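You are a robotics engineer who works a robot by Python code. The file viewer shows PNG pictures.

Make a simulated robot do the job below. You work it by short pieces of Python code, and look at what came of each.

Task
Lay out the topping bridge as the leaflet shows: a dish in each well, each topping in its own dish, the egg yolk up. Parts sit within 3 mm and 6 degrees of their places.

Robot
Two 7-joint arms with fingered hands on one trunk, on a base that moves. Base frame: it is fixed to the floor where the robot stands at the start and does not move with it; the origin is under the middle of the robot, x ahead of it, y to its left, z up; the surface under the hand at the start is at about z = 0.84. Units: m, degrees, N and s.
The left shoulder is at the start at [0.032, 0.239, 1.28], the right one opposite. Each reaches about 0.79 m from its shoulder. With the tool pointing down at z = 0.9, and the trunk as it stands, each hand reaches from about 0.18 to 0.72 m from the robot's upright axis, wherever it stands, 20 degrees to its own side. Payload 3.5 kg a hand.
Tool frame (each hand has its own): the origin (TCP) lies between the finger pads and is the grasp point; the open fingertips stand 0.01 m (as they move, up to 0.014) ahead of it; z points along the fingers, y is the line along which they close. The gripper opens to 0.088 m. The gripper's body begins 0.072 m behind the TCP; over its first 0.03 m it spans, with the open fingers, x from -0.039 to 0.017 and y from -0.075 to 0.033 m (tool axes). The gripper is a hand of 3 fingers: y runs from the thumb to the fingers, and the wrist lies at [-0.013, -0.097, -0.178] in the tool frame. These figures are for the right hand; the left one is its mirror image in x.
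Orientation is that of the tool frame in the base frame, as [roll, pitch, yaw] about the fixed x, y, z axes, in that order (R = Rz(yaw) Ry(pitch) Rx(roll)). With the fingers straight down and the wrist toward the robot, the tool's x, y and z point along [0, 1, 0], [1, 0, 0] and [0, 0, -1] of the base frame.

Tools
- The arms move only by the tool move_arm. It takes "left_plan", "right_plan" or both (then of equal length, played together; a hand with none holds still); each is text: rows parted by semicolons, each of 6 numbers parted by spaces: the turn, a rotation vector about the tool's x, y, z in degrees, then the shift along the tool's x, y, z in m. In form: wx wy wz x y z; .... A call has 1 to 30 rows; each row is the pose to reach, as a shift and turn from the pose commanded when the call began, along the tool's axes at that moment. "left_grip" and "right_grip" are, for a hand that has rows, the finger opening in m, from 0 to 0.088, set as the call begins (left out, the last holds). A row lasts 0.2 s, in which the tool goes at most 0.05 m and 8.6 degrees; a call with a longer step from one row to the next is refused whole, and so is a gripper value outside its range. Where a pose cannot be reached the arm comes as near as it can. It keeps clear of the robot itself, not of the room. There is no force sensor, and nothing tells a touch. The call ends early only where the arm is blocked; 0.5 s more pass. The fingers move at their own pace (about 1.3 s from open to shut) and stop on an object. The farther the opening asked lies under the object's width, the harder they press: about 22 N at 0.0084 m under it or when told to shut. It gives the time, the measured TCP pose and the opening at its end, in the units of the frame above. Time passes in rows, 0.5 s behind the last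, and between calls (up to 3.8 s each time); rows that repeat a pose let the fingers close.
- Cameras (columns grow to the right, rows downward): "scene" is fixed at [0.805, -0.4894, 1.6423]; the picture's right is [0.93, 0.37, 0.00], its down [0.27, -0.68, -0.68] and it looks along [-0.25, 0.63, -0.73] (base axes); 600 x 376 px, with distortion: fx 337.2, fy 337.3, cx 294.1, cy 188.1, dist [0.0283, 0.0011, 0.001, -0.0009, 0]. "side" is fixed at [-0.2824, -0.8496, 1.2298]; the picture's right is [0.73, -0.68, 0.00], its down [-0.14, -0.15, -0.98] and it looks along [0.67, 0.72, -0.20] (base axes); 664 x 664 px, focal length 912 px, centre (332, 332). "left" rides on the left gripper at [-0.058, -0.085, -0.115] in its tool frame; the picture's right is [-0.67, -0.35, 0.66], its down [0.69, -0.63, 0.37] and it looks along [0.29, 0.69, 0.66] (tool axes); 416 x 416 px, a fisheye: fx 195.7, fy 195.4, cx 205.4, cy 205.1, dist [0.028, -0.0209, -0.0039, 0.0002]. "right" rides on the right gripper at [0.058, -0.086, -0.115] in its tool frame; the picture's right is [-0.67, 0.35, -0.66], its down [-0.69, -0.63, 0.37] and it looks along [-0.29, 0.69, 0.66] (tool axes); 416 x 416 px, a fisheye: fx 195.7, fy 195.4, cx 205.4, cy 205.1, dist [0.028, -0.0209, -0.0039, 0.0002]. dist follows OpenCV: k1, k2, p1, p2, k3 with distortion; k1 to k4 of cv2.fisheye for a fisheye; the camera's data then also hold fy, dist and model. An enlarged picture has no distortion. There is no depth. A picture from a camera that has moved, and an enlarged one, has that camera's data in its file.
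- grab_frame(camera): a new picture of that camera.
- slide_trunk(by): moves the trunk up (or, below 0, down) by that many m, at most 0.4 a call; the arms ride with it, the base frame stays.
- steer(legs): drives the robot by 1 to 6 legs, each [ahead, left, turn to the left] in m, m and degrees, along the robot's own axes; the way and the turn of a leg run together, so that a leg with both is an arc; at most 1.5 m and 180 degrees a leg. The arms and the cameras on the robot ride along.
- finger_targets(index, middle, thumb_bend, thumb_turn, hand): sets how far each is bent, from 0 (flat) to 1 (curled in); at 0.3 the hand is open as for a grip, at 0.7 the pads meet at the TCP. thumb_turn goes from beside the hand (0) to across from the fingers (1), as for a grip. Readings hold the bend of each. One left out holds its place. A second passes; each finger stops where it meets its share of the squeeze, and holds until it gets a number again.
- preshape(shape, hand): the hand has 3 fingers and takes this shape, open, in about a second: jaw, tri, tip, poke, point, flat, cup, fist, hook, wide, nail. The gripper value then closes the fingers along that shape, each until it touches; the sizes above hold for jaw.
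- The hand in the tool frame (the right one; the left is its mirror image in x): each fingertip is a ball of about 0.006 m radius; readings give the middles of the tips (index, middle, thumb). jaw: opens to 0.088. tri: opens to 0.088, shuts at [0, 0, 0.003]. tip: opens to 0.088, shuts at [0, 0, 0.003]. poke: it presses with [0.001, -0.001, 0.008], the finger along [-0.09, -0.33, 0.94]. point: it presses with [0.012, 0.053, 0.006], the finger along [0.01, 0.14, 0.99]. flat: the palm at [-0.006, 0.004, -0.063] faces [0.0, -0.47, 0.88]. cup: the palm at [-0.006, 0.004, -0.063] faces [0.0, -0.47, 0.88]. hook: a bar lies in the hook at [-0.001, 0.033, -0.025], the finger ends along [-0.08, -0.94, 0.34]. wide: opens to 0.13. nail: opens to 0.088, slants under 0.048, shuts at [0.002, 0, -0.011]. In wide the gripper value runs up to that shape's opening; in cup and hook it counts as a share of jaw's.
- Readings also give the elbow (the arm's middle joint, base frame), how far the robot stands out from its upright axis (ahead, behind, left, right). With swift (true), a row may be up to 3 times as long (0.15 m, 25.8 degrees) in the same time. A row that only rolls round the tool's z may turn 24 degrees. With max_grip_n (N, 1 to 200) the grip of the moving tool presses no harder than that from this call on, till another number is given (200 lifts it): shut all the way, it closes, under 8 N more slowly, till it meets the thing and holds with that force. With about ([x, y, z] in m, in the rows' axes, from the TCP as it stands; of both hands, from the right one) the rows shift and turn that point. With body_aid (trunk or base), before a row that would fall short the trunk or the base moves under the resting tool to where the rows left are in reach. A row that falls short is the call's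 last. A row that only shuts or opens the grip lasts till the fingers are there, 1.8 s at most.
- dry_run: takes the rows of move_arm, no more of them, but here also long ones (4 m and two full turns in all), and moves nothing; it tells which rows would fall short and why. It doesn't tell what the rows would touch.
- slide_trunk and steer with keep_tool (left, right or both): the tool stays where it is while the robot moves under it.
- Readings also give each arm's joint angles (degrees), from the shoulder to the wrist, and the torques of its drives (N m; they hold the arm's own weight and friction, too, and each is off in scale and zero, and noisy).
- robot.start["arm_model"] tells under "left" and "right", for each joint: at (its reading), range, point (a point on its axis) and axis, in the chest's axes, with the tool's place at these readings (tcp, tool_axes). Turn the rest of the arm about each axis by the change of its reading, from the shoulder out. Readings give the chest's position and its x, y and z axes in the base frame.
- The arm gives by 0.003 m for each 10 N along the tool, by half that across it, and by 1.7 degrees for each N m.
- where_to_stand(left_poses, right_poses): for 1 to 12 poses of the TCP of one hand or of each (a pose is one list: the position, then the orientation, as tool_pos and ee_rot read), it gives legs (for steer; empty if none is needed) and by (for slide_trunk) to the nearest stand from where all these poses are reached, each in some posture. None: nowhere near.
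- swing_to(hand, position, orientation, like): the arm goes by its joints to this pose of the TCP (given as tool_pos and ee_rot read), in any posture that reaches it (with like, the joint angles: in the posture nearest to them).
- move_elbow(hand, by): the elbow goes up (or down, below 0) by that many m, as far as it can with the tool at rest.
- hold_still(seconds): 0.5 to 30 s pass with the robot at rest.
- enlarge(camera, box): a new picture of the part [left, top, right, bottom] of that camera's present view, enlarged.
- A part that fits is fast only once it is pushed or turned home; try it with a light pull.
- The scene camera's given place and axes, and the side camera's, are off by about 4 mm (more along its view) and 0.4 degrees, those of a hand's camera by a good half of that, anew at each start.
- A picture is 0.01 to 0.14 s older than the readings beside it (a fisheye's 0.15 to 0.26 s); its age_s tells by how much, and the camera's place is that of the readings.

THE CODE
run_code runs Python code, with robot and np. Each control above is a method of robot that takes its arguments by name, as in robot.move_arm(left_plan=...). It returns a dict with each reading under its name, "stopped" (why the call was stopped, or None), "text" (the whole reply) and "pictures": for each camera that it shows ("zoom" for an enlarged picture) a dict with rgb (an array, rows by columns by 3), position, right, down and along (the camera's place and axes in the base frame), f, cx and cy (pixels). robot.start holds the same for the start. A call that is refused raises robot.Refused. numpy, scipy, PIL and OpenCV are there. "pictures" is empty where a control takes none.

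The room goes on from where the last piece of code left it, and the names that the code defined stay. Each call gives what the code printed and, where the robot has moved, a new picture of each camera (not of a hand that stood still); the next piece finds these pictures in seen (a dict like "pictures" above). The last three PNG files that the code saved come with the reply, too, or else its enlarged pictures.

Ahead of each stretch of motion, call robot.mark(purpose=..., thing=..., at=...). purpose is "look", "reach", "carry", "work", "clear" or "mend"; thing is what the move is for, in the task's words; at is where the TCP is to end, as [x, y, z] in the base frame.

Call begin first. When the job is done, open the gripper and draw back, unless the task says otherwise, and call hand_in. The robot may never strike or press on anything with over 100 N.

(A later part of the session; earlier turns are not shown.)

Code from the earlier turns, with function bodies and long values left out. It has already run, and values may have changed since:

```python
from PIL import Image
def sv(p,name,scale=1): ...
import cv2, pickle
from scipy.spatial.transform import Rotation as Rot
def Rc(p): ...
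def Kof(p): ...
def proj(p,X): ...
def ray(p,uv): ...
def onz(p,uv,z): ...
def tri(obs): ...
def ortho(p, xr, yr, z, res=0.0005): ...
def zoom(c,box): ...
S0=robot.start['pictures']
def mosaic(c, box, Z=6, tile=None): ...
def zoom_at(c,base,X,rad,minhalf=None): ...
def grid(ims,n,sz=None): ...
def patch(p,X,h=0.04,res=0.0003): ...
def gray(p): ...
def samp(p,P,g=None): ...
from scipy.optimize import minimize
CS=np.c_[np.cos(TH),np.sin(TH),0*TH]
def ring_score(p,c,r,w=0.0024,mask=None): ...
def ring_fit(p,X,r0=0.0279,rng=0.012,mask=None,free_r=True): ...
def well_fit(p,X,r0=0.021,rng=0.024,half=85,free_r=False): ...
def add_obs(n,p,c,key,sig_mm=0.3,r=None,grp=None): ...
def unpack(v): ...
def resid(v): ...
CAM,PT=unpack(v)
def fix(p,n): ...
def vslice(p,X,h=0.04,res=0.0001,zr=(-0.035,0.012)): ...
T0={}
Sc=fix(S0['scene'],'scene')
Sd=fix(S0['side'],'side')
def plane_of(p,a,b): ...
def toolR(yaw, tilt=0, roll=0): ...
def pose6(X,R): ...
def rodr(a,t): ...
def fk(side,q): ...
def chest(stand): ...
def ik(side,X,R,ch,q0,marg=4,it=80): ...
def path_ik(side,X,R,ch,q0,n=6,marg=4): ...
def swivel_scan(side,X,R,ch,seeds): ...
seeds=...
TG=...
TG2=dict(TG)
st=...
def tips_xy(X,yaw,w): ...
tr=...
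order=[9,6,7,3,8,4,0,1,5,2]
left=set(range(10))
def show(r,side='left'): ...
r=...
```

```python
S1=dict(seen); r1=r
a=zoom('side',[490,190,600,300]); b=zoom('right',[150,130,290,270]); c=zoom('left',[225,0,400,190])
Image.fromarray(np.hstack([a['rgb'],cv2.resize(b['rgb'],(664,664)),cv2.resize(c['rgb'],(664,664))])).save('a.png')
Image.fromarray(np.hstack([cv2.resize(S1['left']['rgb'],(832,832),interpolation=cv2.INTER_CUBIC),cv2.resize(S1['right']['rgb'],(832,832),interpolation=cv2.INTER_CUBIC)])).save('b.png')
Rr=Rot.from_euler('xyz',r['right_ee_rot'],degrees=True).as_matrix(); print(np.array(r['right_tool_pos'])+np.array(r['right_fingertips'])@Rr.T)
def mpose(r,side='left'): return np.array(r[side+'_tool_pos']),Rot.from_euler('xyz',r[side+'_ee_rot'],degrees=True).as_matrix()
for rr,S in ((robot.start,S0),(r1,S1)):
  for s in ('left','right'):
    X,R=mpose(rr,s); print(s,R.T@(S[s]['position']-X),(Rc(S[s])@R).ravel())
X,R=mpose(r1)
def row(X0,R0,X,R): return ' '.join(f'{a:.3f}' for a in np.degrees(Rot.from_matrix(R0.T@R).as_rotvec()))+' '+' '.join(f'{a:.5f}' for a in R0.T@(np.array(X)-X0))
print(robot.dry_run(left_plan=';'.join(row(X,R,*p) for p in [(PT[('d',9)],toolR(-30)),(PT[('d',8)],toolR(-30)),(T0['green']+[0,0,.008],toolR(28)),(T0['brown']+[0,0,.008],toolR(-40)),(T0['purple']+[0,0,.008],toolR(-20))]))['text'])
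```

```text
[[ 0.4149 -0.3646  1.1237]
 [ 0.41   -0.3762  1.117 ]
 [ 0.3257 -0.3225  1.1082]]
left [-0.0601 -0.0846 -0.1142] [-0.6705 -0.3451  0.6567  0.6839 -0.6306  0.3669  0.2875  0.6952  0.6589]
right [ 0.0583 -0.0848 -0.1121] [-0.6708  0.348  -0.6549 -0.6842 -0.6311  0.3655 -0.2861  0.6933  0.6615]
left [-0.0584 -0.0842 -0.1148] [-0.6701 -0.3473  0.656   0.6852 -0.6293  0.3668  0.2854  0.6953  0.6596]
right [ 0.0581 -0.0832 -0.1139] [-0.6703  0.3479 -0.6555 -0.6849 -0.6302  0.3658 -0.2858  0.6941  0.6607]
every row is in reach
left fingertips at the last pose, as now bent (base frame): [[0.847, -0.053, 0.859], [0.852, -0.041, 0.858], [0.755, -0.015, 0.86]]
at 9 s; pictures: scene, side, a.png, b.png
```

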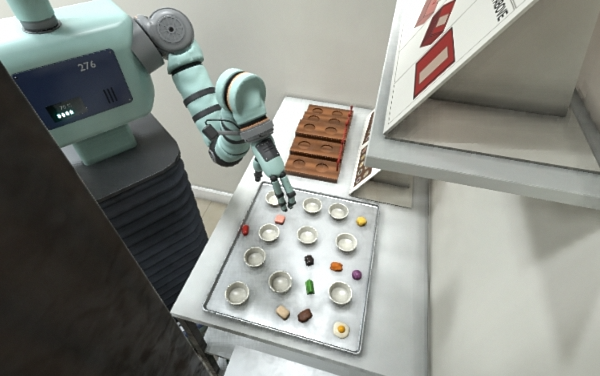

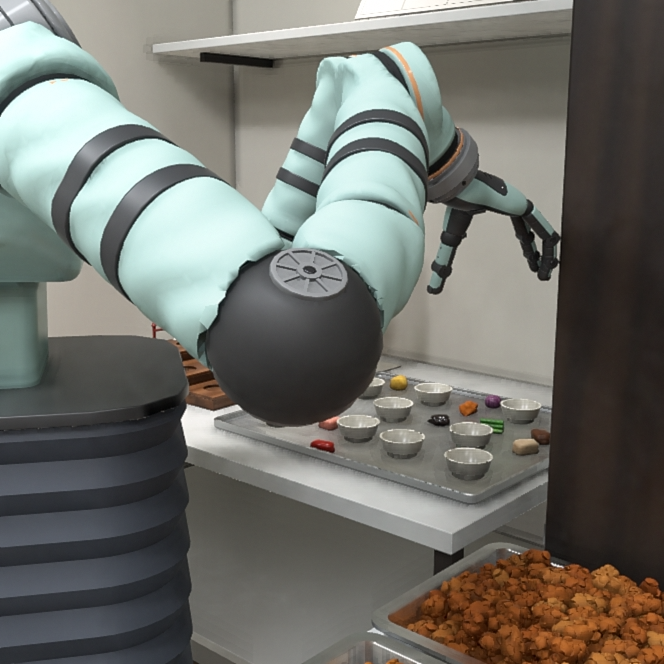

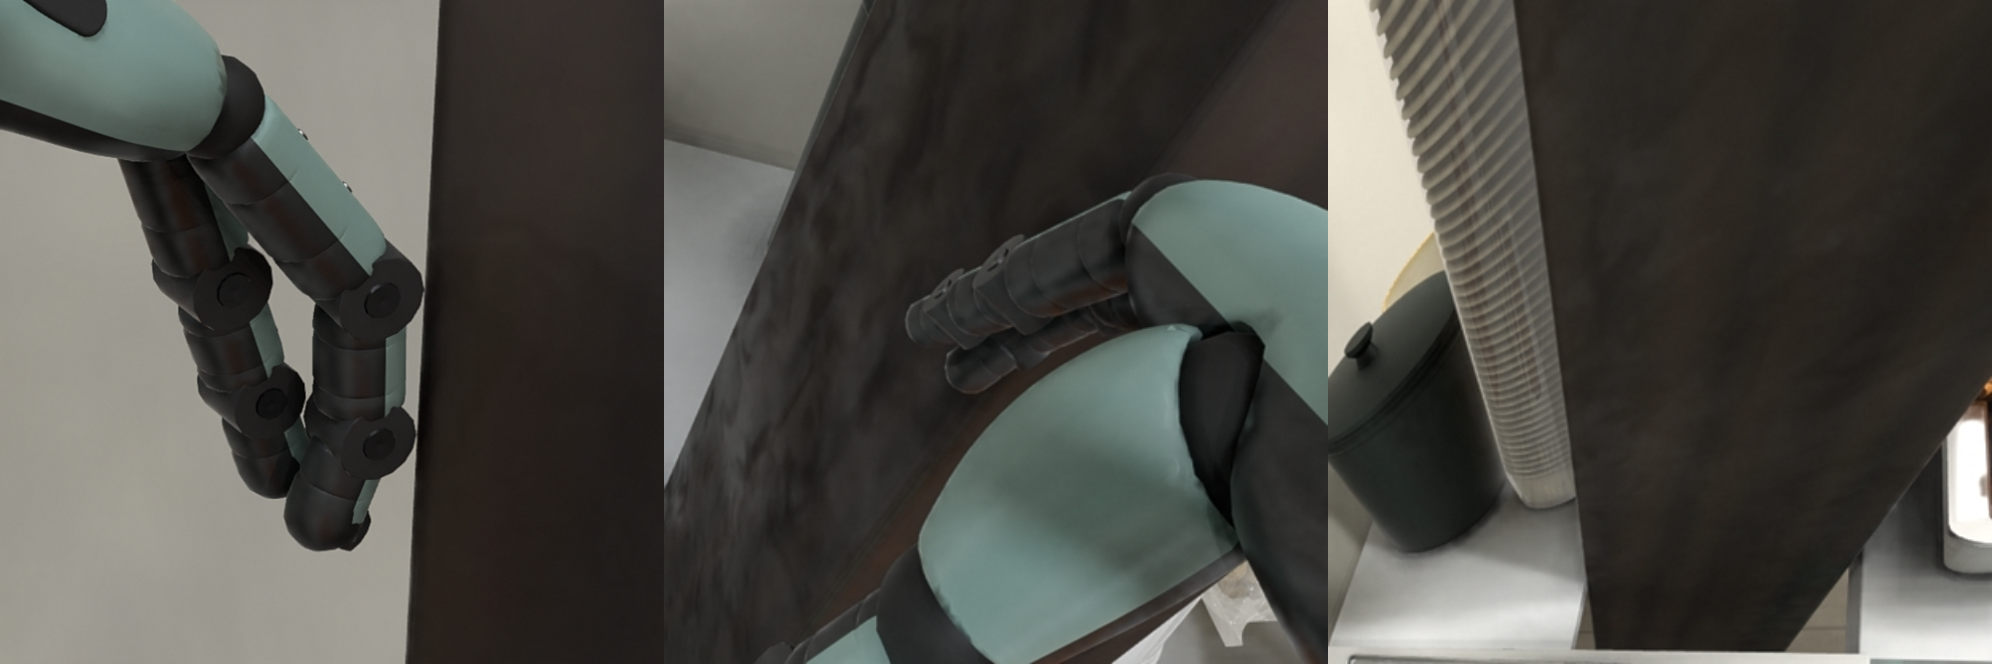

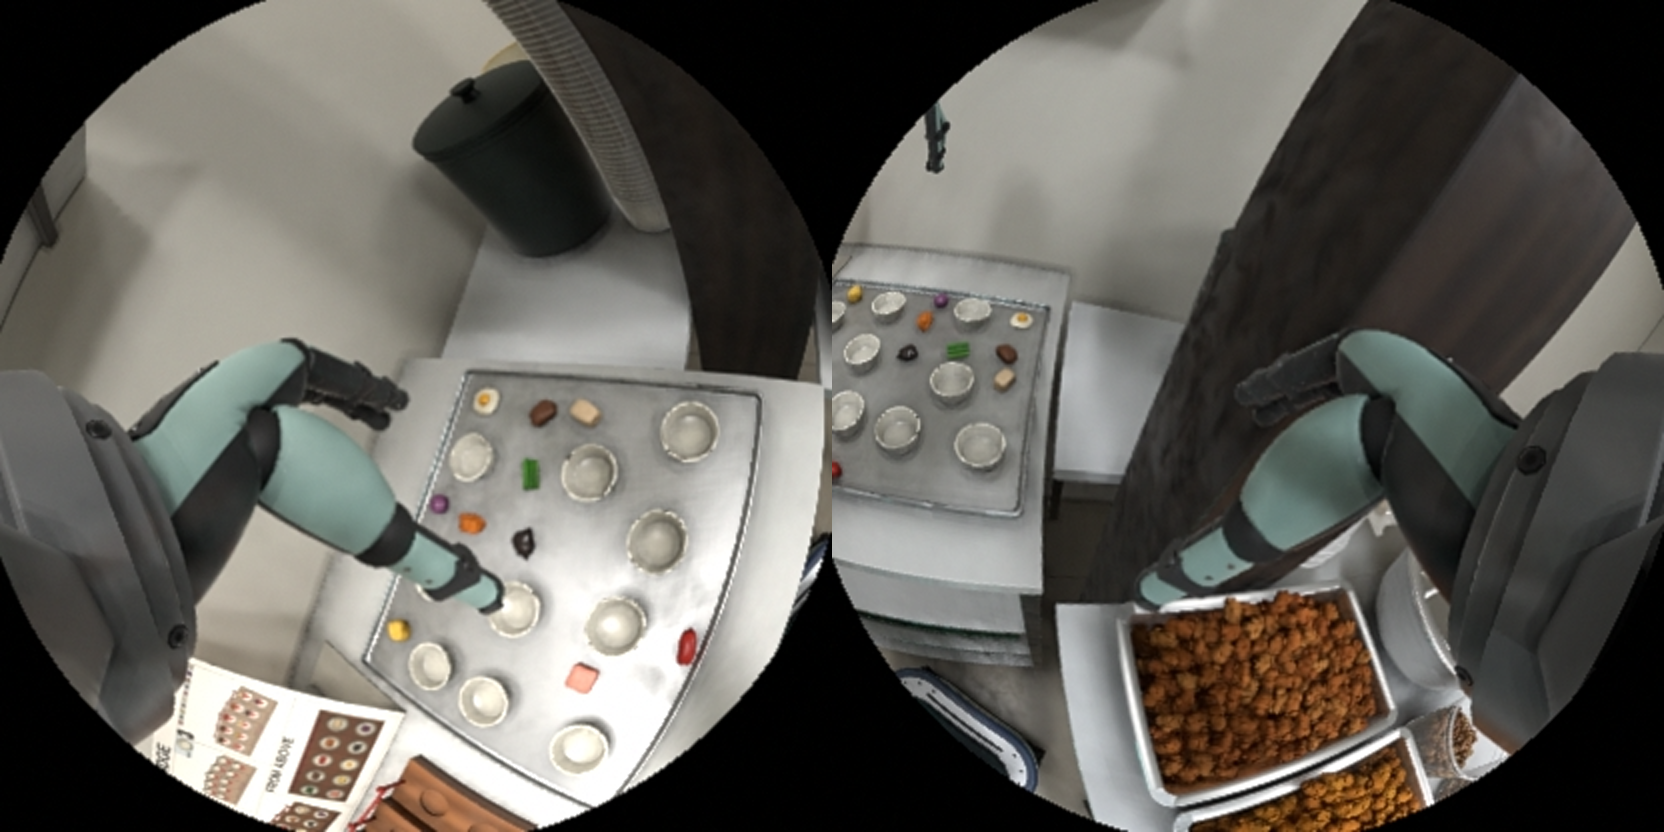

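```python
R1=fix(S1['right'],'right'); L1=fix(S1['left'],'left')
def isect(p1,a1,b1,p2,a2,b2,z=1.1):
    n1,d1=plane_of(p1,a1,b1); n2,d2=plane_of(p2,a2,b2); return np.linalg.solve(np.array([n1[:2],n2[:2]]),[d1-n1[2]*z,d2-n2[2]*z])
print('near corner',isect(R1,((1515-832)/2,78/2),((1365-832)/2,295/2),Sd,(573,0),(547,540)))
print('far corner',isect(R1,((1366-832)/2,2/2),((1140-832)/2,440/2),Sc,(0,141/2.2),(468/2.2,826/2.2)))
print('far corner 2',isect(L1,(660/2,190/2),(702/2,370/2),Sc,(0,141/2.2),(468/2.2,826/2.2)))
print('near corner 2',isect(L1,(816/2,260/2),(800/2,376/2),Sd,(573,0),(547,540)))
LOG=[]  # left-hand rests
def look_dishes(base,idx,n='left',store=True):
    out={}
    for i in idx:
        X=PT[('d',i)]; z=zoom_at(n,base,X,0.04); zf=fix(z,n)
        c,rr,sc=ring_fit(zf,X,r0=0.0277,rng=0.005); out[i]=(z,proj(zf,c)[0],c,rr,sc); print(i,((c-X)*1000).round(1),round(rr*1000,2),round(sc,2))
    return out
o1=look_dishes(S1['left'],[0,1,2,3,6,7,8,9]); o1r=look_dishes(S1['right'],[6,7,8,9,4],'right')
zlf=zoom('left',[120,335,215,416]); sv(zlf,'a.png',2.5)
```

```text
near corner [ 0.4208 -0.3885]
far corner [ 0.6015 -0.3783]
far corner 2 [ 0.5838 -0.3694]
near corner 2 [ 0.4346 -0.3794]
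0 [1.5 0.7 0. ] 27.68 1.89
1 [1.5 0.7 0. ] 27.69 1.97
2 [1.6 0.7 0. ] 27.68 1.97
3 [1.5 0.6 0. ] 27.4 1.26
6 [1.2 0.3 0. ] 27.4 1.45
7 [1.2 0.1 0. ] 27.5 1.93
8 [1.5 0.2 0. ] 27.62 1.94
9 [ 1.2 -0.1  0. ] 27.41 1.88
6 [1.8 0.4 0. ] 27.69 1.85
7 [2.4 0.4 0. ] 27.63 1.85
8 [3.9 0.7 0. ] 27.73 1.89
9 [ 1.9 -0.1  0. ] 27.65 1.9
4 [2.7 1.  0. ] 27.71 1.95
at 9 s; pictures: a.png
```

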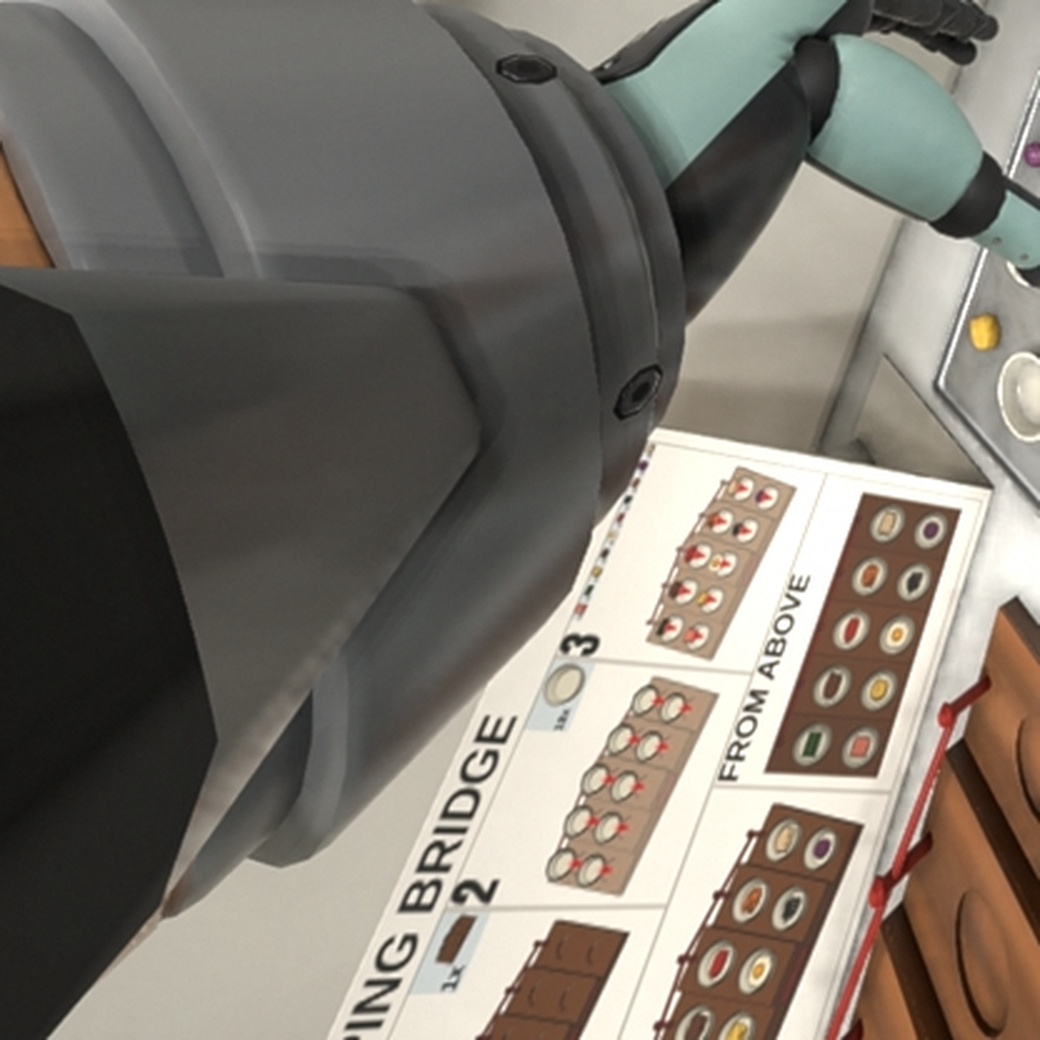

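```python
from scipy.spatial.transform import Slerp
CMD={'X':mpose(r1)[0].copy(),'R':toolR(-29.8)}
LOG=[dict(X=CMD['X'].copy(),R=CMD['R'].copy(),r=r1,cam={k:S1['left'][k] for k in ('position','right','down','along')})]
def curve(P,rad):
    P=[np.array(p,float) for p in P]; out=[P[0]]
    for i in range(1,len(P)-1):
        a,b=P[i-1]-P[i],P[i+1]-P[i]; la,lb=np.linalg.norm(a),np.linalg.norm(b)
        ra,rb=rad[i-1] if np.ndim(rad[i-1]) else (rad[i-1],rad[i-1])
        ra=min(ra,la*(1 if i==1 else .5)); rb=min(rb,lb*(1 if i==len(P)-2 else .5))
        A,B=P[i]+a/la*ra,P[i]+b/lb*rb
        for t in np.linspace(0,1,20): out.append((1-t)**2*A+2*t*(1-t)*P[i]+t*t*B)
    out.append(P[-1]); out=np.array(out); s=np.r_[0,np.cumsum(np.linalg.norm(np.diff(out,axis=0),axis=1))]
    keep=np.r_[True,np.diff(s)>1e-9]; return out[keep],s[keep]
def plan(P,R1=None,rad=None,vmax=0.045,v0=0.010,v1=0.006,acc=0.013,turn=(0.0,0.0),wmax=7.5,X0=None,R0=None):
    X0=CMD['X'] if X0 is None else X0; R0=CMD['R'] if R0 is None else R0; R1=R0 if R1 is None else R1
    P=[X0]+list(P); C,s=curve(P,rad or [0.04]*(len(P)-2)); L=s[-1]
    rv=Rot.from_matrix(R1@R0.T).as_rotvec(); ang=np.degrees(np.linalg.norm(rv))
    ss=np.linspace(0,L,600); a,b=turn[0],L-turn[1]
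    u=np.clip((ss-a)/max(b-a,1e-6),0,1); f=0.5*u+0.5*(u*u*(3-2*u))
    v=np.minimum(vmax,np.minimum(np.sqrt(v0**2+2*acc*ss),np.sqrt(v1**2+2*acc*0.8*(L-ss))))
    v=np.minimum(v,wmax/np.maximum(ang*np.gradient(f,ss),1e-6))
    T=np.r_[0,np.cumsum(np.diff(ss)/((v[1:]+v[:-1])/2))]; n=max(1,int(np.ceil(T[-1])))
    st=np.interp(np.linspace(0,T[-1],n+1)[1:],T,ss)
    return [(np.array([np.interp(t,s,C[:,k]) for k in range(3)]),Rot.from_rotvec(rv*np.interp(t,ss,f)).as_matrix()@R0) for t in st]
def rows(ps): return ';'.join(row(CMD['X'],CMD['R'],X,R) for X,R in ps)
def run(ps,grip=None,force=None,quiet=False,**kw):
    global last
    a=dict(left_plan=rows(ps)); 
    if grip is not None: a['left_grip']=grip
    if force is not None: a['max_grip_n']=force
    r=robot.move_arm(**a,**kw); last=r
    X,R=mpose(r)
    if r['stopped']: print('STOPPED',r['text']); CMD['X'],CMD['R']=X,R; raise RuntimeError('stopped')
    CMD['X'],CMD['R']=ps[-1][0].copy(),ps[-1][1].copy()
    pc=r['pictures'].get('left')
    LOG.append(dict(X=CMD['X'].copy(),R=CMD['R'].copy(),r={k:v for k,v in r.items() if k!='pictures'},cam=None if pc is None else {k:pc[k] for k in ('position','right','down','along')}))
    if not quiet:
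        print(f"t {r['time_s']} rows {len(ps)} cmd {CMD['X']} err mm {((X-CMD['X'])*1000).round(1)} deg {np.degrees(Rot.from_matrix(R@CMD['R'].T).as_rotvec()).round(2)} w {r['left_width']} q {r['left_joint angles']} elbow {r['left_elbow']}")
        if 'short' in r['text'] or 'reach' in r['text']: print(r['text'][-400:])
    return r
def dry(ps): 
    t=robot.dry_run(left_plan=rows(ps))['text']; return t.split('\n')[0] if t.startswith('every') else t
d=PT[('d',9)]; H=d+[0.001,0,0.045]
ps=plan([H+[0,0,0.07],H],toolR(-30),rad=[0.06]); print(len(ps),dry(ps))
# right hand: curl back about its wrist
n=len(ps); wr=np.array([-0.013,-0.097,-0.178]); rr=[]
for k in range(1,n+1):
    u=min(1,k/7); u=u*u*(3-2*u); Rk=Rot.from_euler('x',26*u,degrees=True); t=wr-Rk.apply(wr)
    rr.append(f'{26*u:.2f} 0 0 {t[0]:.4f} {t[1]:.4f} {t[2]:.4f}')
print(robot.dry_run(right_plan=';'.join(rr))['text'])
```

```text
9 every row is in reach
every row is in reach
right fingertips at the last pose, as now bent (base frame): [[0.348, -0.311, 1.068], [0.343, -0.322, 1.061], [0.257, -0.283, 1.095]]
at 9 s; pictures: scene, side
```

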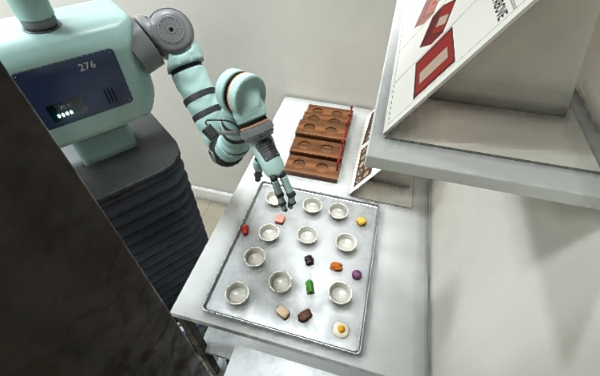

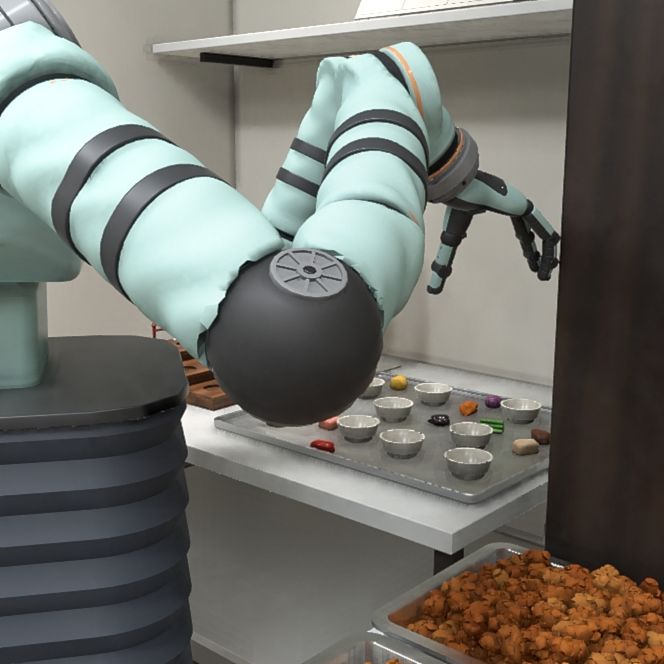

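```python
robot.mark(purpose='reach',thing='first dish',at=H.tolist())
r=run(ps,grip=0.072,right_plan=';'.join(rr)); print(r['left_fingertips'],r['left_bend']); show(r,'right'); print(r['chest position'])
P2=r['pictures']['left']; print(CMD['R'].T@(P2['position']-CMD['X']))
o2=look_dishes(P2,[9,6,7])
a=zoom('left',[130,140,290,320]); b=zoom('side',[400,340,520,490]); c=zoom('scene',[195,230,285,320])
Image.fromarray(np.hstack([cv2.resize(a['rgb'],(664,664)),b['rgb'],cv2.resize(c['rgb'],(1058,664))[:,200:860]])).save('a.png')
```

```text
t 12.1 rows 9 cmd [ 0.5461 -0.1927  0.9119] err mm [-1.8 -0.1  1.5] deg [0.14 0.04 0.2 ] w 0.0732 q [30.6, 12.8, -33.3, 93.8, 32.2, -97.5, 72.4] elbow [0.3781, 0.134, 1.0264]
[[-0.0051, 0.0426, 0.0029], [0.0092, 0.0416, 0.0032], [0.0003, -0.0431, 0.0032]] [0.37, 0.37, 0.36, 0.98]
t 12.1 stopped None pos [0.3029, -0.3, 1.0801] rot [-163.1, -20.0, 64.3] w 0.088 q [38.5, 58.2, -30.6, 135.5, 99.4, -102.8, 101.3] elbow [0.0089, -0.5091, 1.1675]
[0.0572, 0.0015, 1.2766]
Traceback (most recent call last):
  File "code25", line 4, in <module>
    P2=r['pictures']['left']; print(CMD['R'].T@(P2['position']-CMD['X']))
       ~~~~~~~~~~~~~^^^^^^^^
KeyError: 'left'
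at 12 s; pictures: scene, right, left, side
```

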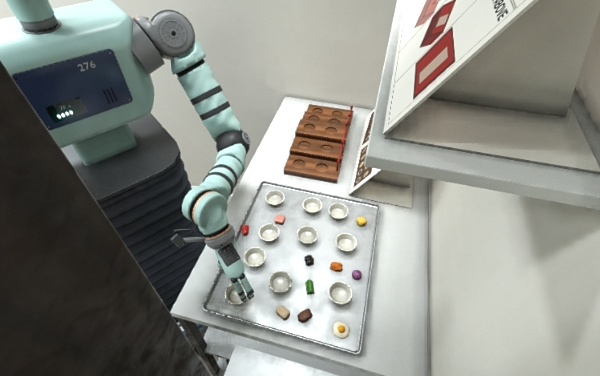

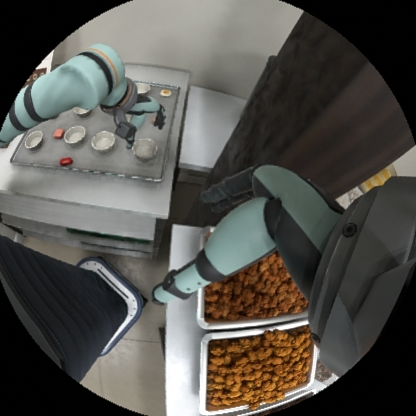

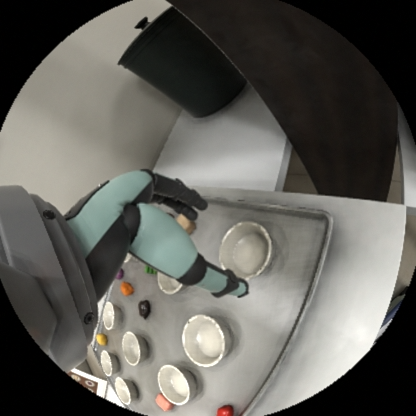

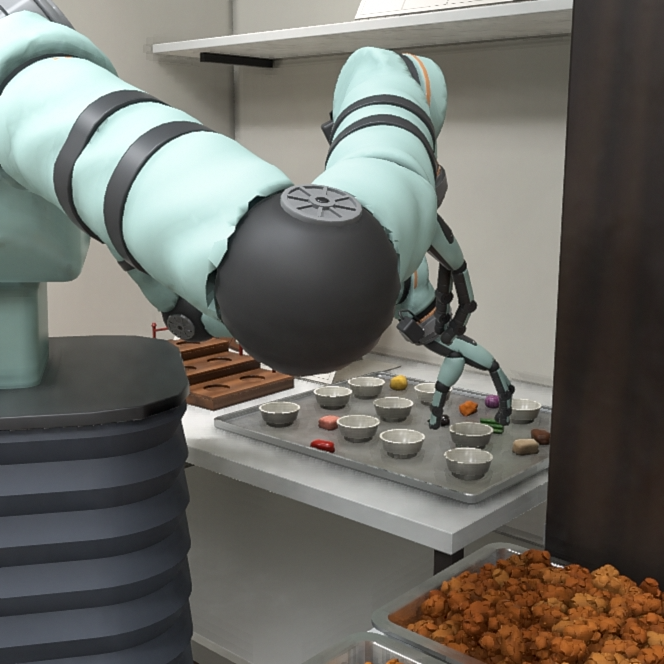

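```python
def grab(c='left'):
    p=robot.grab_frame(camera=c)['pictures'][c]
    if c=='left': LOG[-1]['cam']={k:p[k] for k in ('position','right','down','along')}
    return p
P2=grab(); print(CMD['R'].T@(P2['position']-CMD['X']), P2['position'],seen['left']['position'])
o2=look_dishes(P2,[9,6,3,0,4])
a=zoom('left',[150,150,290,310]); b=zoom('side',[415,370,525,480]); c=zoom('scene',[195,245,285,315])
Image.fromarray(np.hstack([cv2.resize(a['rgb'],(664,664)),b['rgb'],cv2.resize(c['rgb'],(1058,664))[:,200:860]])).save('a.png')
X,R=mpose(last); T=X+np.array(last['left_fingertips'])@R.T
ims=[]
for p,n in ((a,'left'),(b,'side'),(c,'scene')):
    q=fix(p,n); im=p['rgb'].copy(); k=664/im.shape[0]; im=cv2.resize(im,None,fx=k,fy=k)
    for t in T:
        uv=(proj(q,t)[0]+.5)*k-.5; d_=np.linalg.norm(t-q['position']); rad=0.006*q['f']/((t-q['position'])@q['along'])*k
        cv2.circle(im,tuple(int(round(x*8)) for x in uv),int(rad*8),(255,255,0),1,cv2.LINE_AA,3)
    ims.append(im if im.shape[1]<700 else im[:,200:860])
Image.fromarray(np.hstack(ims)).save('a.png')
```

```text
[-0.0591 -0.0854 -0.1166] [ 0.4426 -0.2012  1.0285] [ 0.4426 -0.2012  1.0285]
9 [2.2 0.2 0. ] 27.43 1.56
6 [1.7 1.6 0. ] 27.96 1.96
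3 [2.7 2.2 0. ] 27.82 1.93
0 [-5. -5.  0.] 27.7 0.0
4 [3.7 2.7 0. ] 27.88 1.92
at 12 s; pictures: a.png
```

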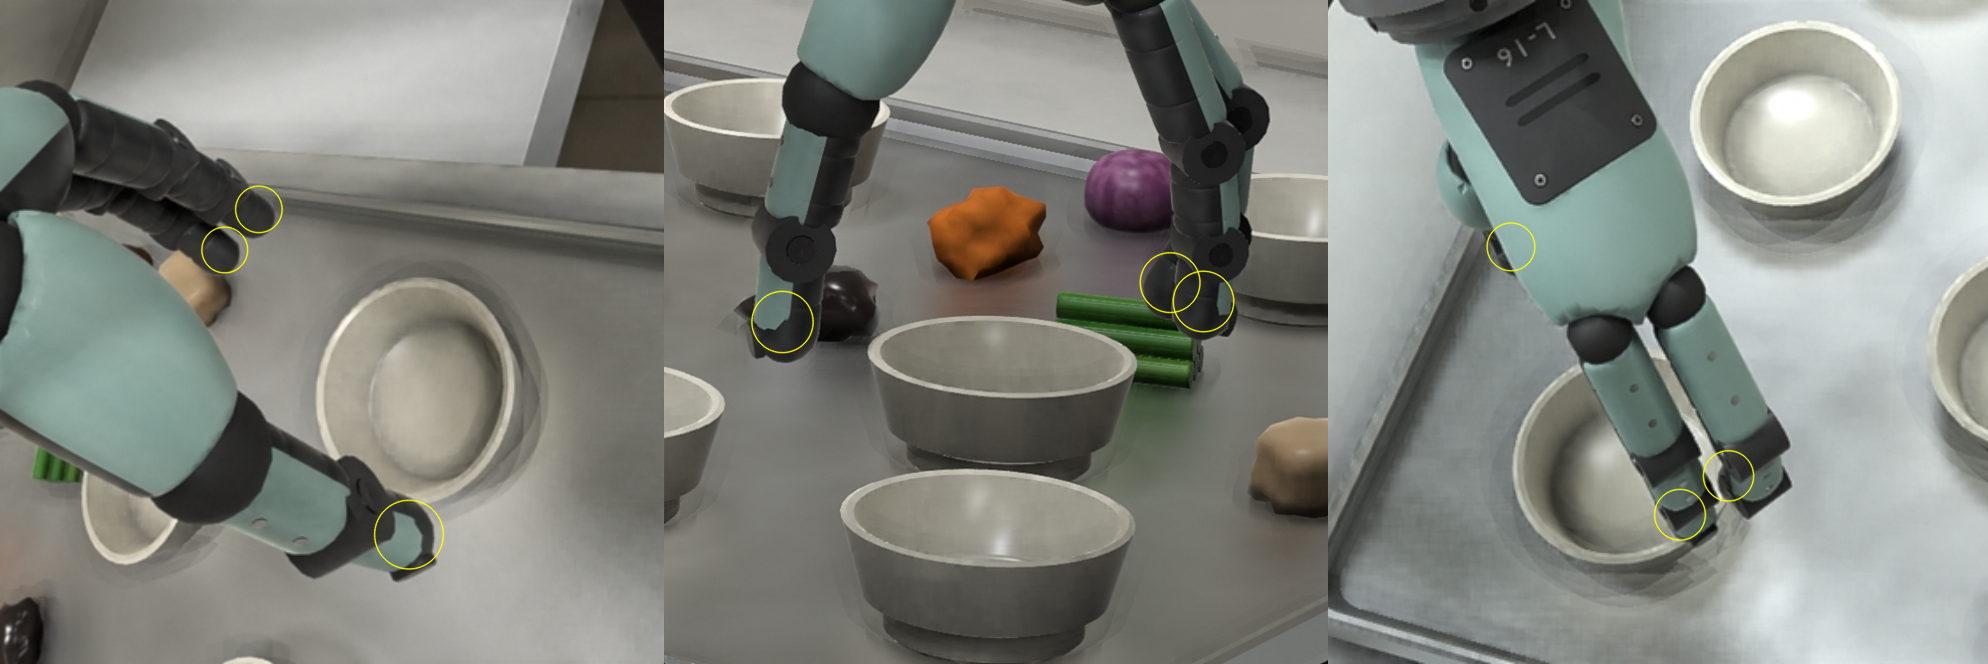

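```python
G=PT[('d',9)]+[0.0012,0,-0.005]
robot.mark(purpose='reach',thing='first dish',at=G.tolist())
r=run(plan([G]))
r=run([(CMD['X'].copy(),CMD['R'].copy())],grip=0.0,force=8); print(r['left_fingertips'],r['left_bend'])
P3=grab()
a=zoom('left',[150,150,290,310]); b=zoom('side',[415,390,525,500]); c=zoom('scene',[195,255,285,325])
Image.fromarray(np.hstack([cv2.resize(a['rgb'],(664,664)),b['rgb'],cv2.resize(c['rgb'],(1058,664))[:,200:860]])).save('a.png')
for p,n in ((a,'left'),(b,'side'),(c,'scene')):
    cc,rr_,sc=ring_fit(fix(p,n),PT[('d',9)],r0=0.0277,rng=0.005); print(n,((cc-PT[('d',9)])*1000).round(1),rr_,sc)
print(CMD['R'].T@(P3['position']-CMD['X']))
```

```text
t 13.3 rows 4 cmd [ 0.5463 -0.1927  0.8619] err mm [0.  1.8 0.7] deg [0.19 0.12 0.2 ] w 0.0732 q [29.2, 13.4, -37.0, 86.8, 26.5, -86.2, 71.1] elbow [0.3751, 0.1438, 1.0208]
t 14.8 rows 1 cmd [ 0.5463 -0.1927  0.8619] err mm [0.1 1.8 1. ] deg [0.14 0.04 0.2 ] w 0.0525 q [29.1, 13.4, -37.0, 86.8, 26.5, -86.2, 71.1] elbow [0.3751, 0.1438, 1.0208]
[[-0.0055, 0.0296, 0.0027], [0.0092, 0.0233, 0.0039], [0.0007, -0.038, 0.0027]] [0.49, 0.54, 0.41, 0.99]
left [-2.4  2.6  0. ] 0.027286321715982647 1.0124008655548096
side [-3.7  2.   0. ] 0.027278050318030267 1.339251160621643
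scene [-3.7  1.8  0. ] 0.02735585112748992 0.8671272993087769
[-0.0576 -0.0867 -0.1157]
at 15 s; pictures: scene, left, side, a.png
```

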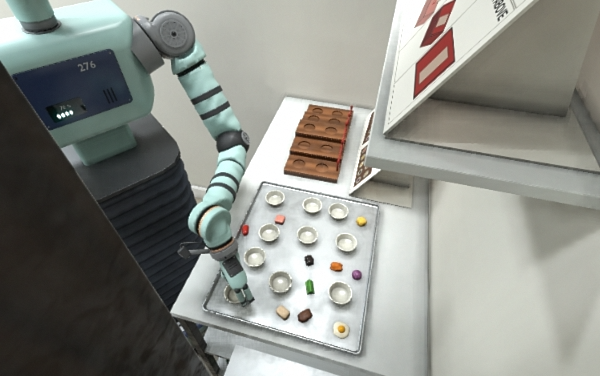

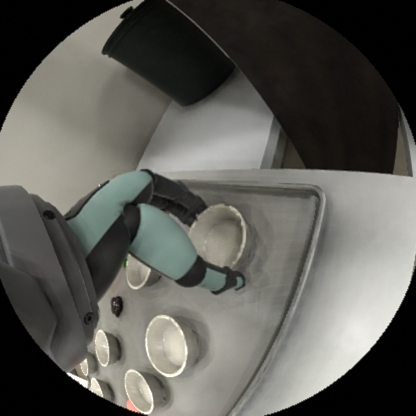

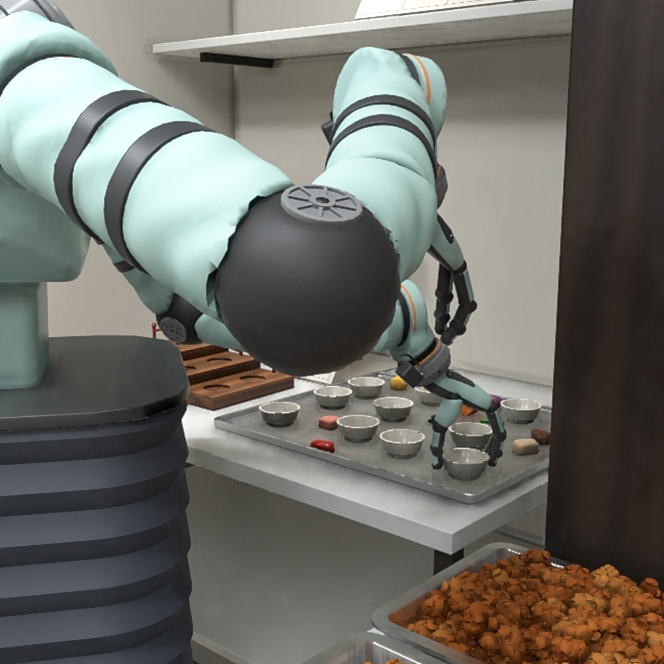

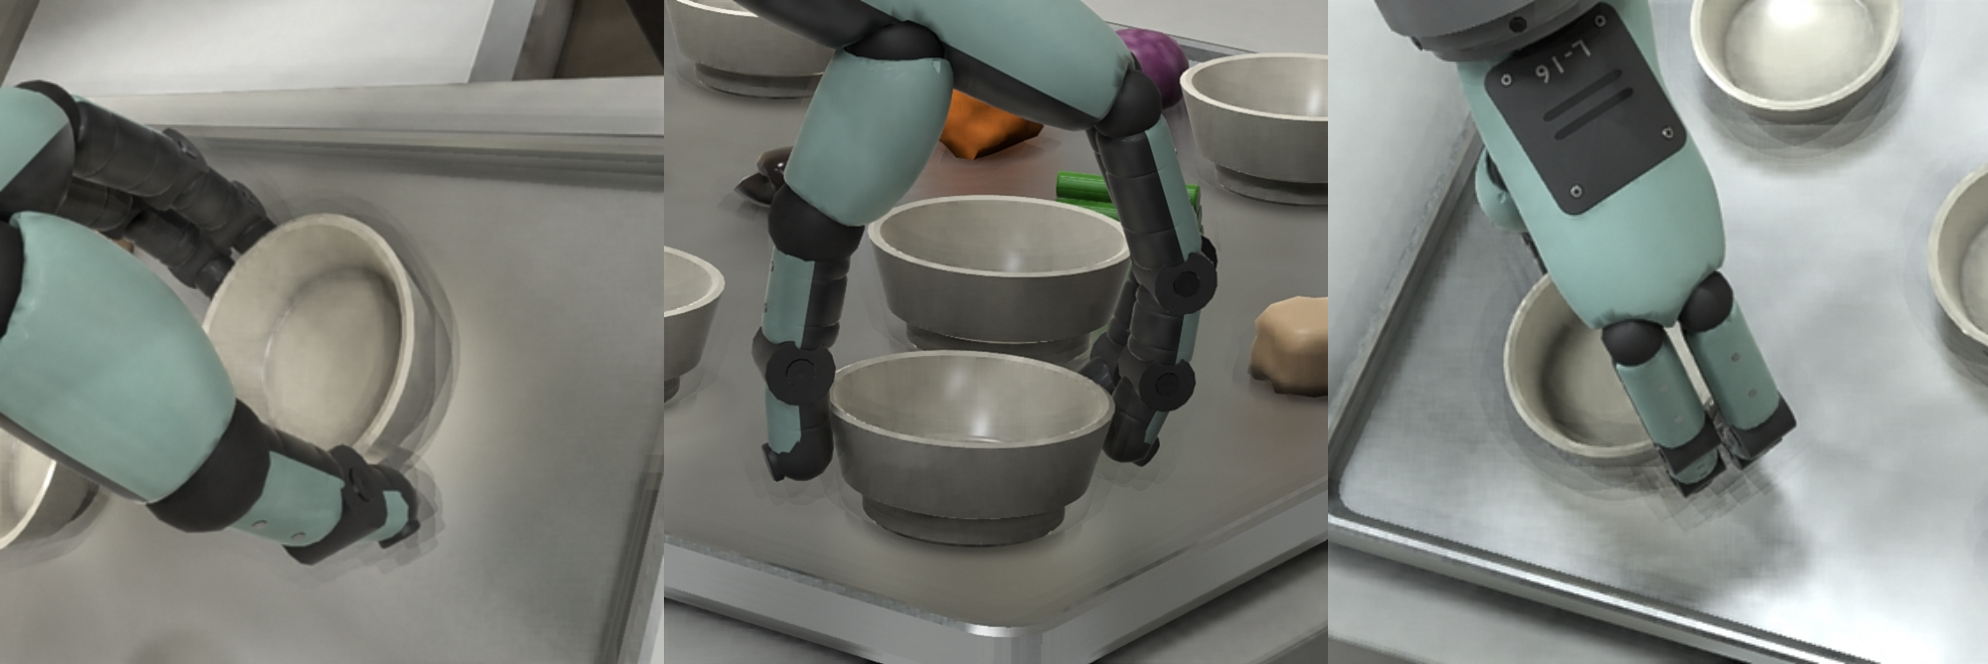

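```python
k=(0,1); w=PT[('w',k)]; Rw=toolR(-38)
H=w-Rw@np.array([-0.001,-0.0042,0])+[0.0008,-0.0007,0.0238-0.005+0.012]
X=CMD['X']
ps=plan([np.r_[X[:2],0.93],np.r_[H[:2],0.93],H],Rw,rad=[(0.05,0.07),(0.07,0.03)],turn=(0.03,0.03)); print(len(ps),dry(ps))
robot.mark(purpose='carry',thing='dish to its well',at=(H-[0,0,0.017]).tolist())
r=run(ps); print(r['left_fingertips'],r['left_bend'])
P4=grab(); print(CMD['R'].T@(P4['position']-CMD['X']))
a=zoom('left',[170,170,290,310]); b=zoom_at('side',Sd,w+[0,0,0.025],0.06); c=zoom_at('scene',Sc,w+[0,0,0.02],0.06)
Image.fromarray(np.hstack([cv2.resize(a['rgb'],(664,664)),b['rgb'],cv2.resize(c['rgb'],(1058,664))[:,200:860]])).save('a.png')
```

```text
16 every row is in reach
t 19.0 rows 16 cmd [0.604  0.2973 0.8899] err mm [-0.4  0.2  1.6] deg [-0.08  0.06 -0.1 ] w 0.0433 q [-24.8, 59.0, 12.0, 98.2, 87.4, -50.9, -7.7] elbow [0.2682, 0.4542, 1.138]
[[-0.0052, 0.0241, 0.003], [0.0087, 0.0214, 0.0032], [0.0004, -0.0337, 0.002]] [0.53, 0.56, 0.48, 1.0]
[-0.0574 -0.0853 -0.1146]
at 19 s; pictures: scene, left, side, a.png
```

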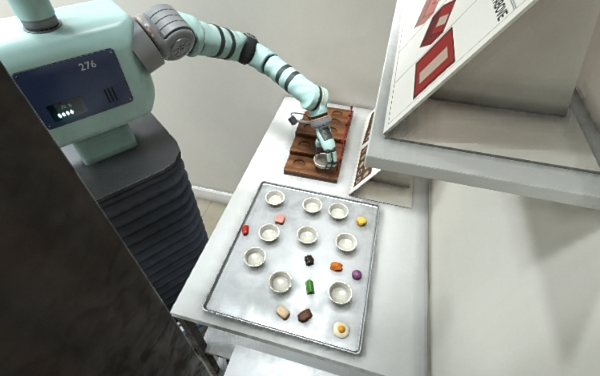

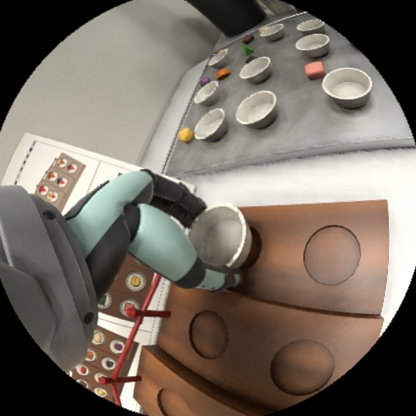

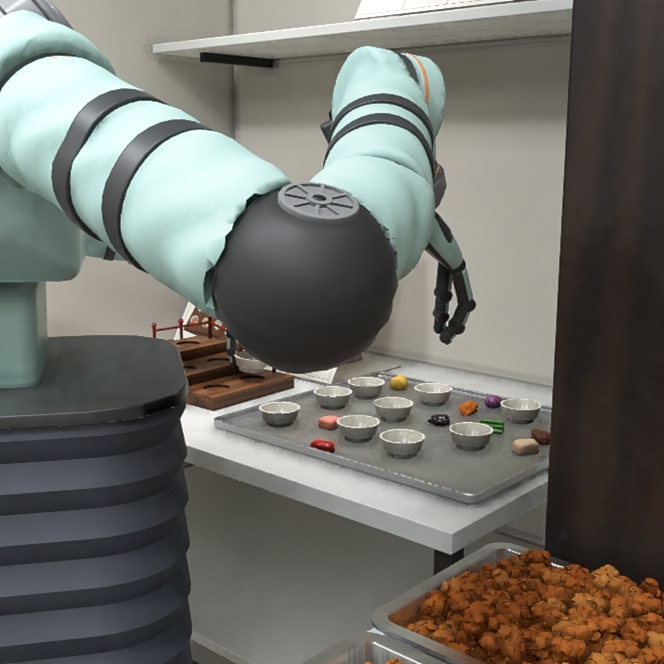

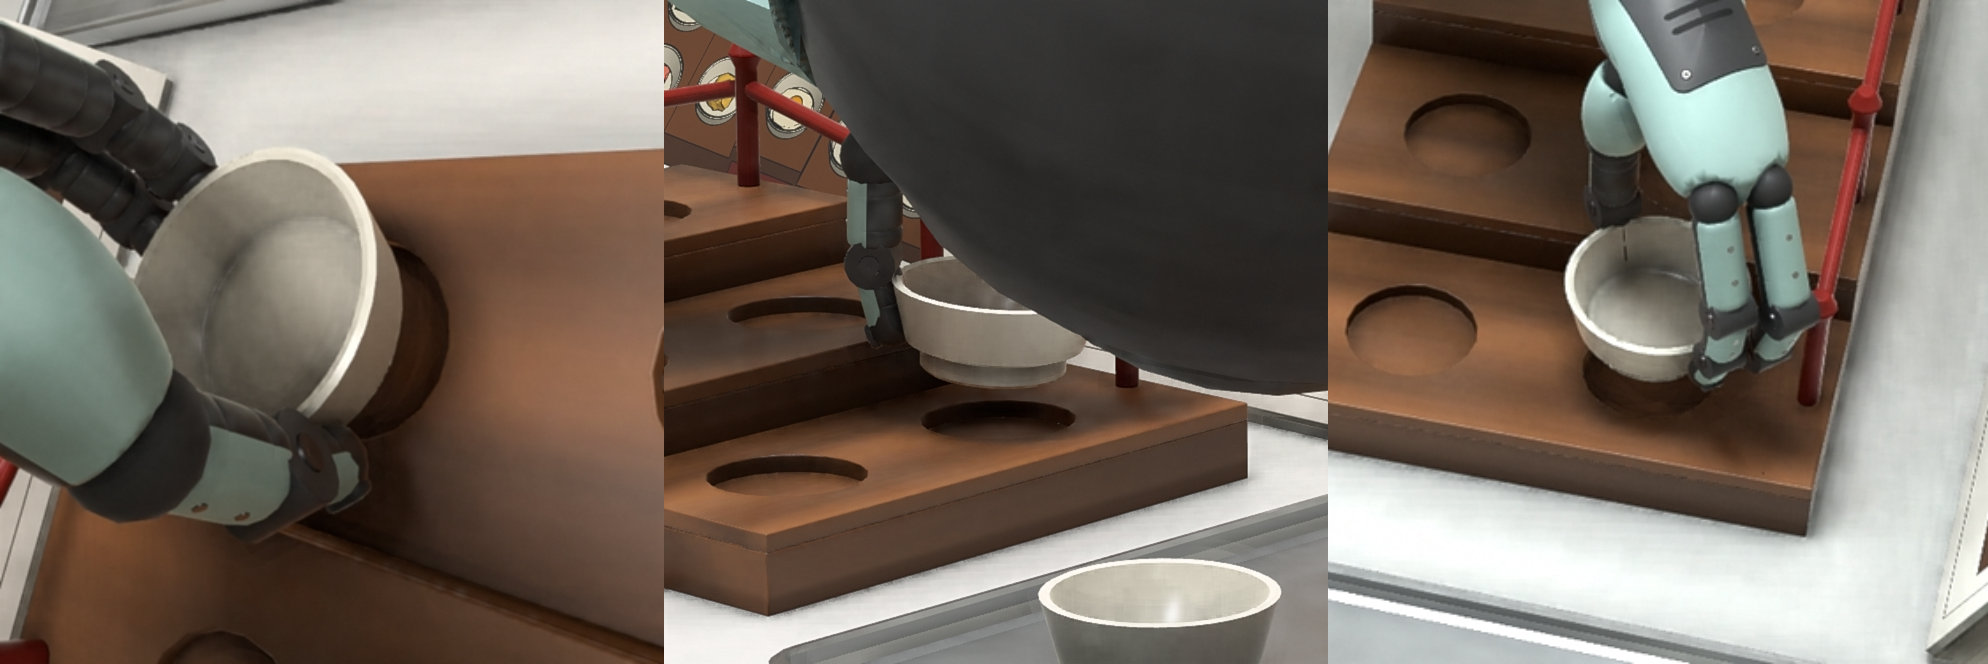

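```python
A4=dict(left=a,side=b,scene=c)
ZW={k:zoom_at('left',P4,PT[('w',k)],0.03) for k in [(0,0),(1,0),(1,1),(0,1)]}
ims=[]
for k,z in ZW.items():
    o=patch(fix(z,'left'),PT[('w',k)],0.03,0.00015); o=np.clip(o*1.6,0,255).astype(np.uint8); cv2.circle(o,(200,200),141,(0,255,0),1); ims.append(cv2.resize(o,(400,400)))
Image.fromarray(grid(ims,4)).save('a.png')
def circ(c,r,tilt,cs=CS): 
    return c+ (cs*r)@Rot.from_rotvec([tilt[0],tilt[1],0]).as_matrix().T
def ring_score3(p,c,tilt,r=0.0276,w=0.0024):
    I=samp(p,np.array([circ(c,rr,tilt) for rr in (r-w,r-w/4,r+w/4,r+w)]))
    m=(I[1]+I[2])/2; s=np.minimum(np.tanh((m-I[0])/25),np.tanh((m-I[3])/25)); s=np.where(m>90,np.maximum(s,0),0)
    return np.nansum(s)/len(s)
def dish3d(ps,c0,tiltfree=True):
    best=None
    f=lambda v:-sum(ring_score3(p,c0+v[:3]/1e3,np.radians(v[3:5])*tiltfree) for p in ps)
    c=[(f(np.array([x,y,z,0,0.])),x,y,z) for x in range(-4,5) for y in range(-4,5) for z in range(-4,7)]; c.sort()
    for s in c[:4]:
        v0=np.array([*s[1:],0,0.]); o=minimize(f,v0,method='Nelder-Mead',options=dict(initial_simplex=np.vstack([v0,v0+np.eye(5)*1.0]),xatol=0.02,fatol=1e-4))
        if best is None or o.fun<best.fun: best=o
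    return c0+best.x[:3]/1e3,best.x[3:],-best.fun
w=PT[('w',(0,1))]; c0=w+[0,0,0.012+0.0238]
for names in (['left'],['side'],['scene'],['side','scene']):
    cc,t,s=dish3d([fix(A4[n],n) for n in names],c0); print(names,((cc-c0)*1000).round(1),t.round(1),round(s,2))
for n in ('side','scene'):
    for k in ((0,0),(0,1),(1,0)):
        cc,rr_,s=well_fit(fix(A4[n],n),PT[('w',k)],r0=0.0212,rng=0.003); print(n,k,((cc-PT[('w',k)])*1000).round(1),round(s,2))
```

```text
['left'] [ 5.  -3.4 -3.3] [ 4.8 -0.6] 0.43
['side'] [ 0.5 -1.1  3.1] [4.7 0.7] 0.39
['scene'] [-1.6  4.1 -2.6] [2.  3.7] 0.48
['side', 'scene'] [ 0.  -0.1  2.6] [5.  2.7] 0.87
side (0, 0) [0.4 0.3 0. ] 0.65
side (0, 1) [0.8 1.1 0. ] 0.59
side (1, 0) [-2.3 -3.5  0. ] 0.04
scene (0, 0) [0.2 0.  0. ] 0.81
scene (0, 1) [ 1.2 -0.6  0. ] 0.08
scene (1, 0) [0.1 0.  0. ] 0.71
at 19 s; pictures: a.png
```

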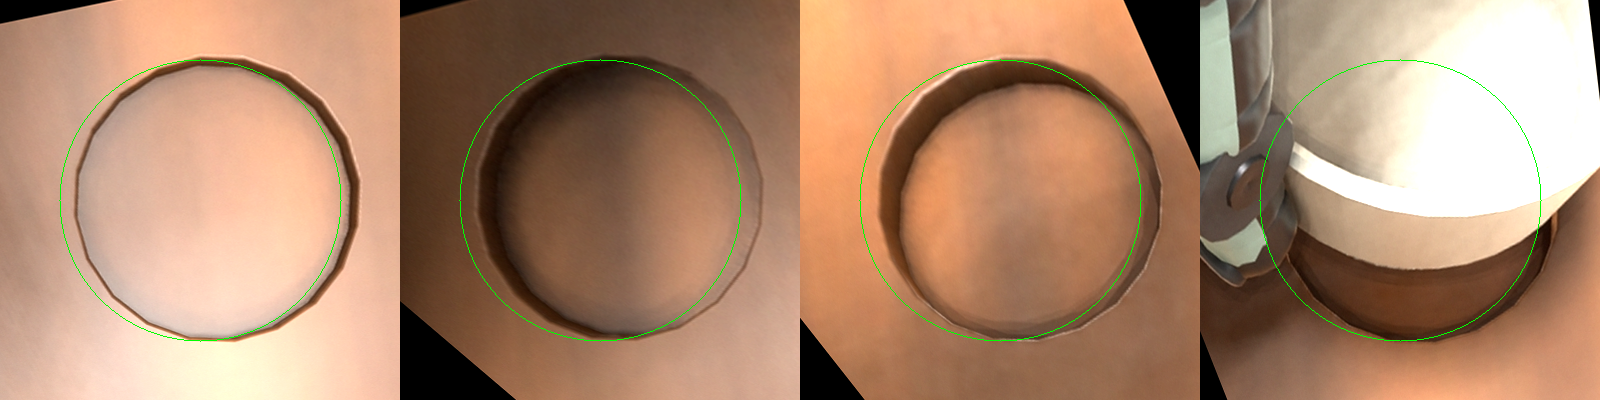

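```python
cc,t,s=dish3d([fix(A4[n],n) for n in ('side','scene')],c0)
Rc_=Rot.from_rotvec(-np.radians([t[0],t[1],0])).as_matrix()
ct=w+[0.0003,0.0002,0.0238+0.003]
Xn=ct+Rc_@(CMD['X']-cc); Rn=Rc_@CMD['R']
r=run(plan([Xn],Rn,v0=0.005,v1=0.003,acc=0.004,wmax=3)); print(r['left_fingertips'])
P5=grab(); print(CMD['R'].T@(P5['position']-CMD['X']))
def three(X,rad=0.06,name='a.png',lbox=[170,170,290,310]):
    a=zoom('left',lbox); b=zoom_at('side',Sd,X,rad); c=zoom_at('scene',Sc,X,rad)
    Image.fromarray(np.hstack([cv2.resize(a['rgb'],(664,664)),cv2.resize(b['rgb'],(664,664)),cv2.resize(c['rgb'],(1058,664))[:,200:860]])).save(name)
    return dict(left=a,side=b,scene=c)
A5=three(w+[0,0,0.02])
for names in (['left'],['side'],['scene'],['side','scene']):
    cc,t,s=dish3d([fix(A5[n],n) for n in names],ct); print(names,((cc-w-[0,0,0.0238])*1000).round(1),t.round(1),round(s,2))
```

```text
t 20.1 rows 3 cmd [0.6046 0.297  0.8788] err mm [-0.5  2.2  2.3] deg [ 0.06  0.25 -0.1 ] w 0.0433 q [-25.0, 54.7, 13.6, 95.1, 93.3, -47.7, -18.3] elbow [0.2566, 0.4494, 1.124]
[[-0.0042, 0.0247, 0.0028], [0.0087, 0.0214, 0.0032], [0.0002, -0.0327, 0.0013]]
[-0.0561 -0.0855 -0.1189]
['left'] [ 3.3 -1.   4.7] [ 1.2 -1.8] 0.43
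['side'] [0.9 1.8 4.4] [-0.2 -0.8] 0.5
['scene'] [ 1.1 -2.   6.4] [-0.1 -0.7] 0.52
['side', 'scene'] [ 0.7 -0.2  4.9] [-0.1 -0.8] 1.01
at 20 s; pictures: scene, left, side, a.png
```

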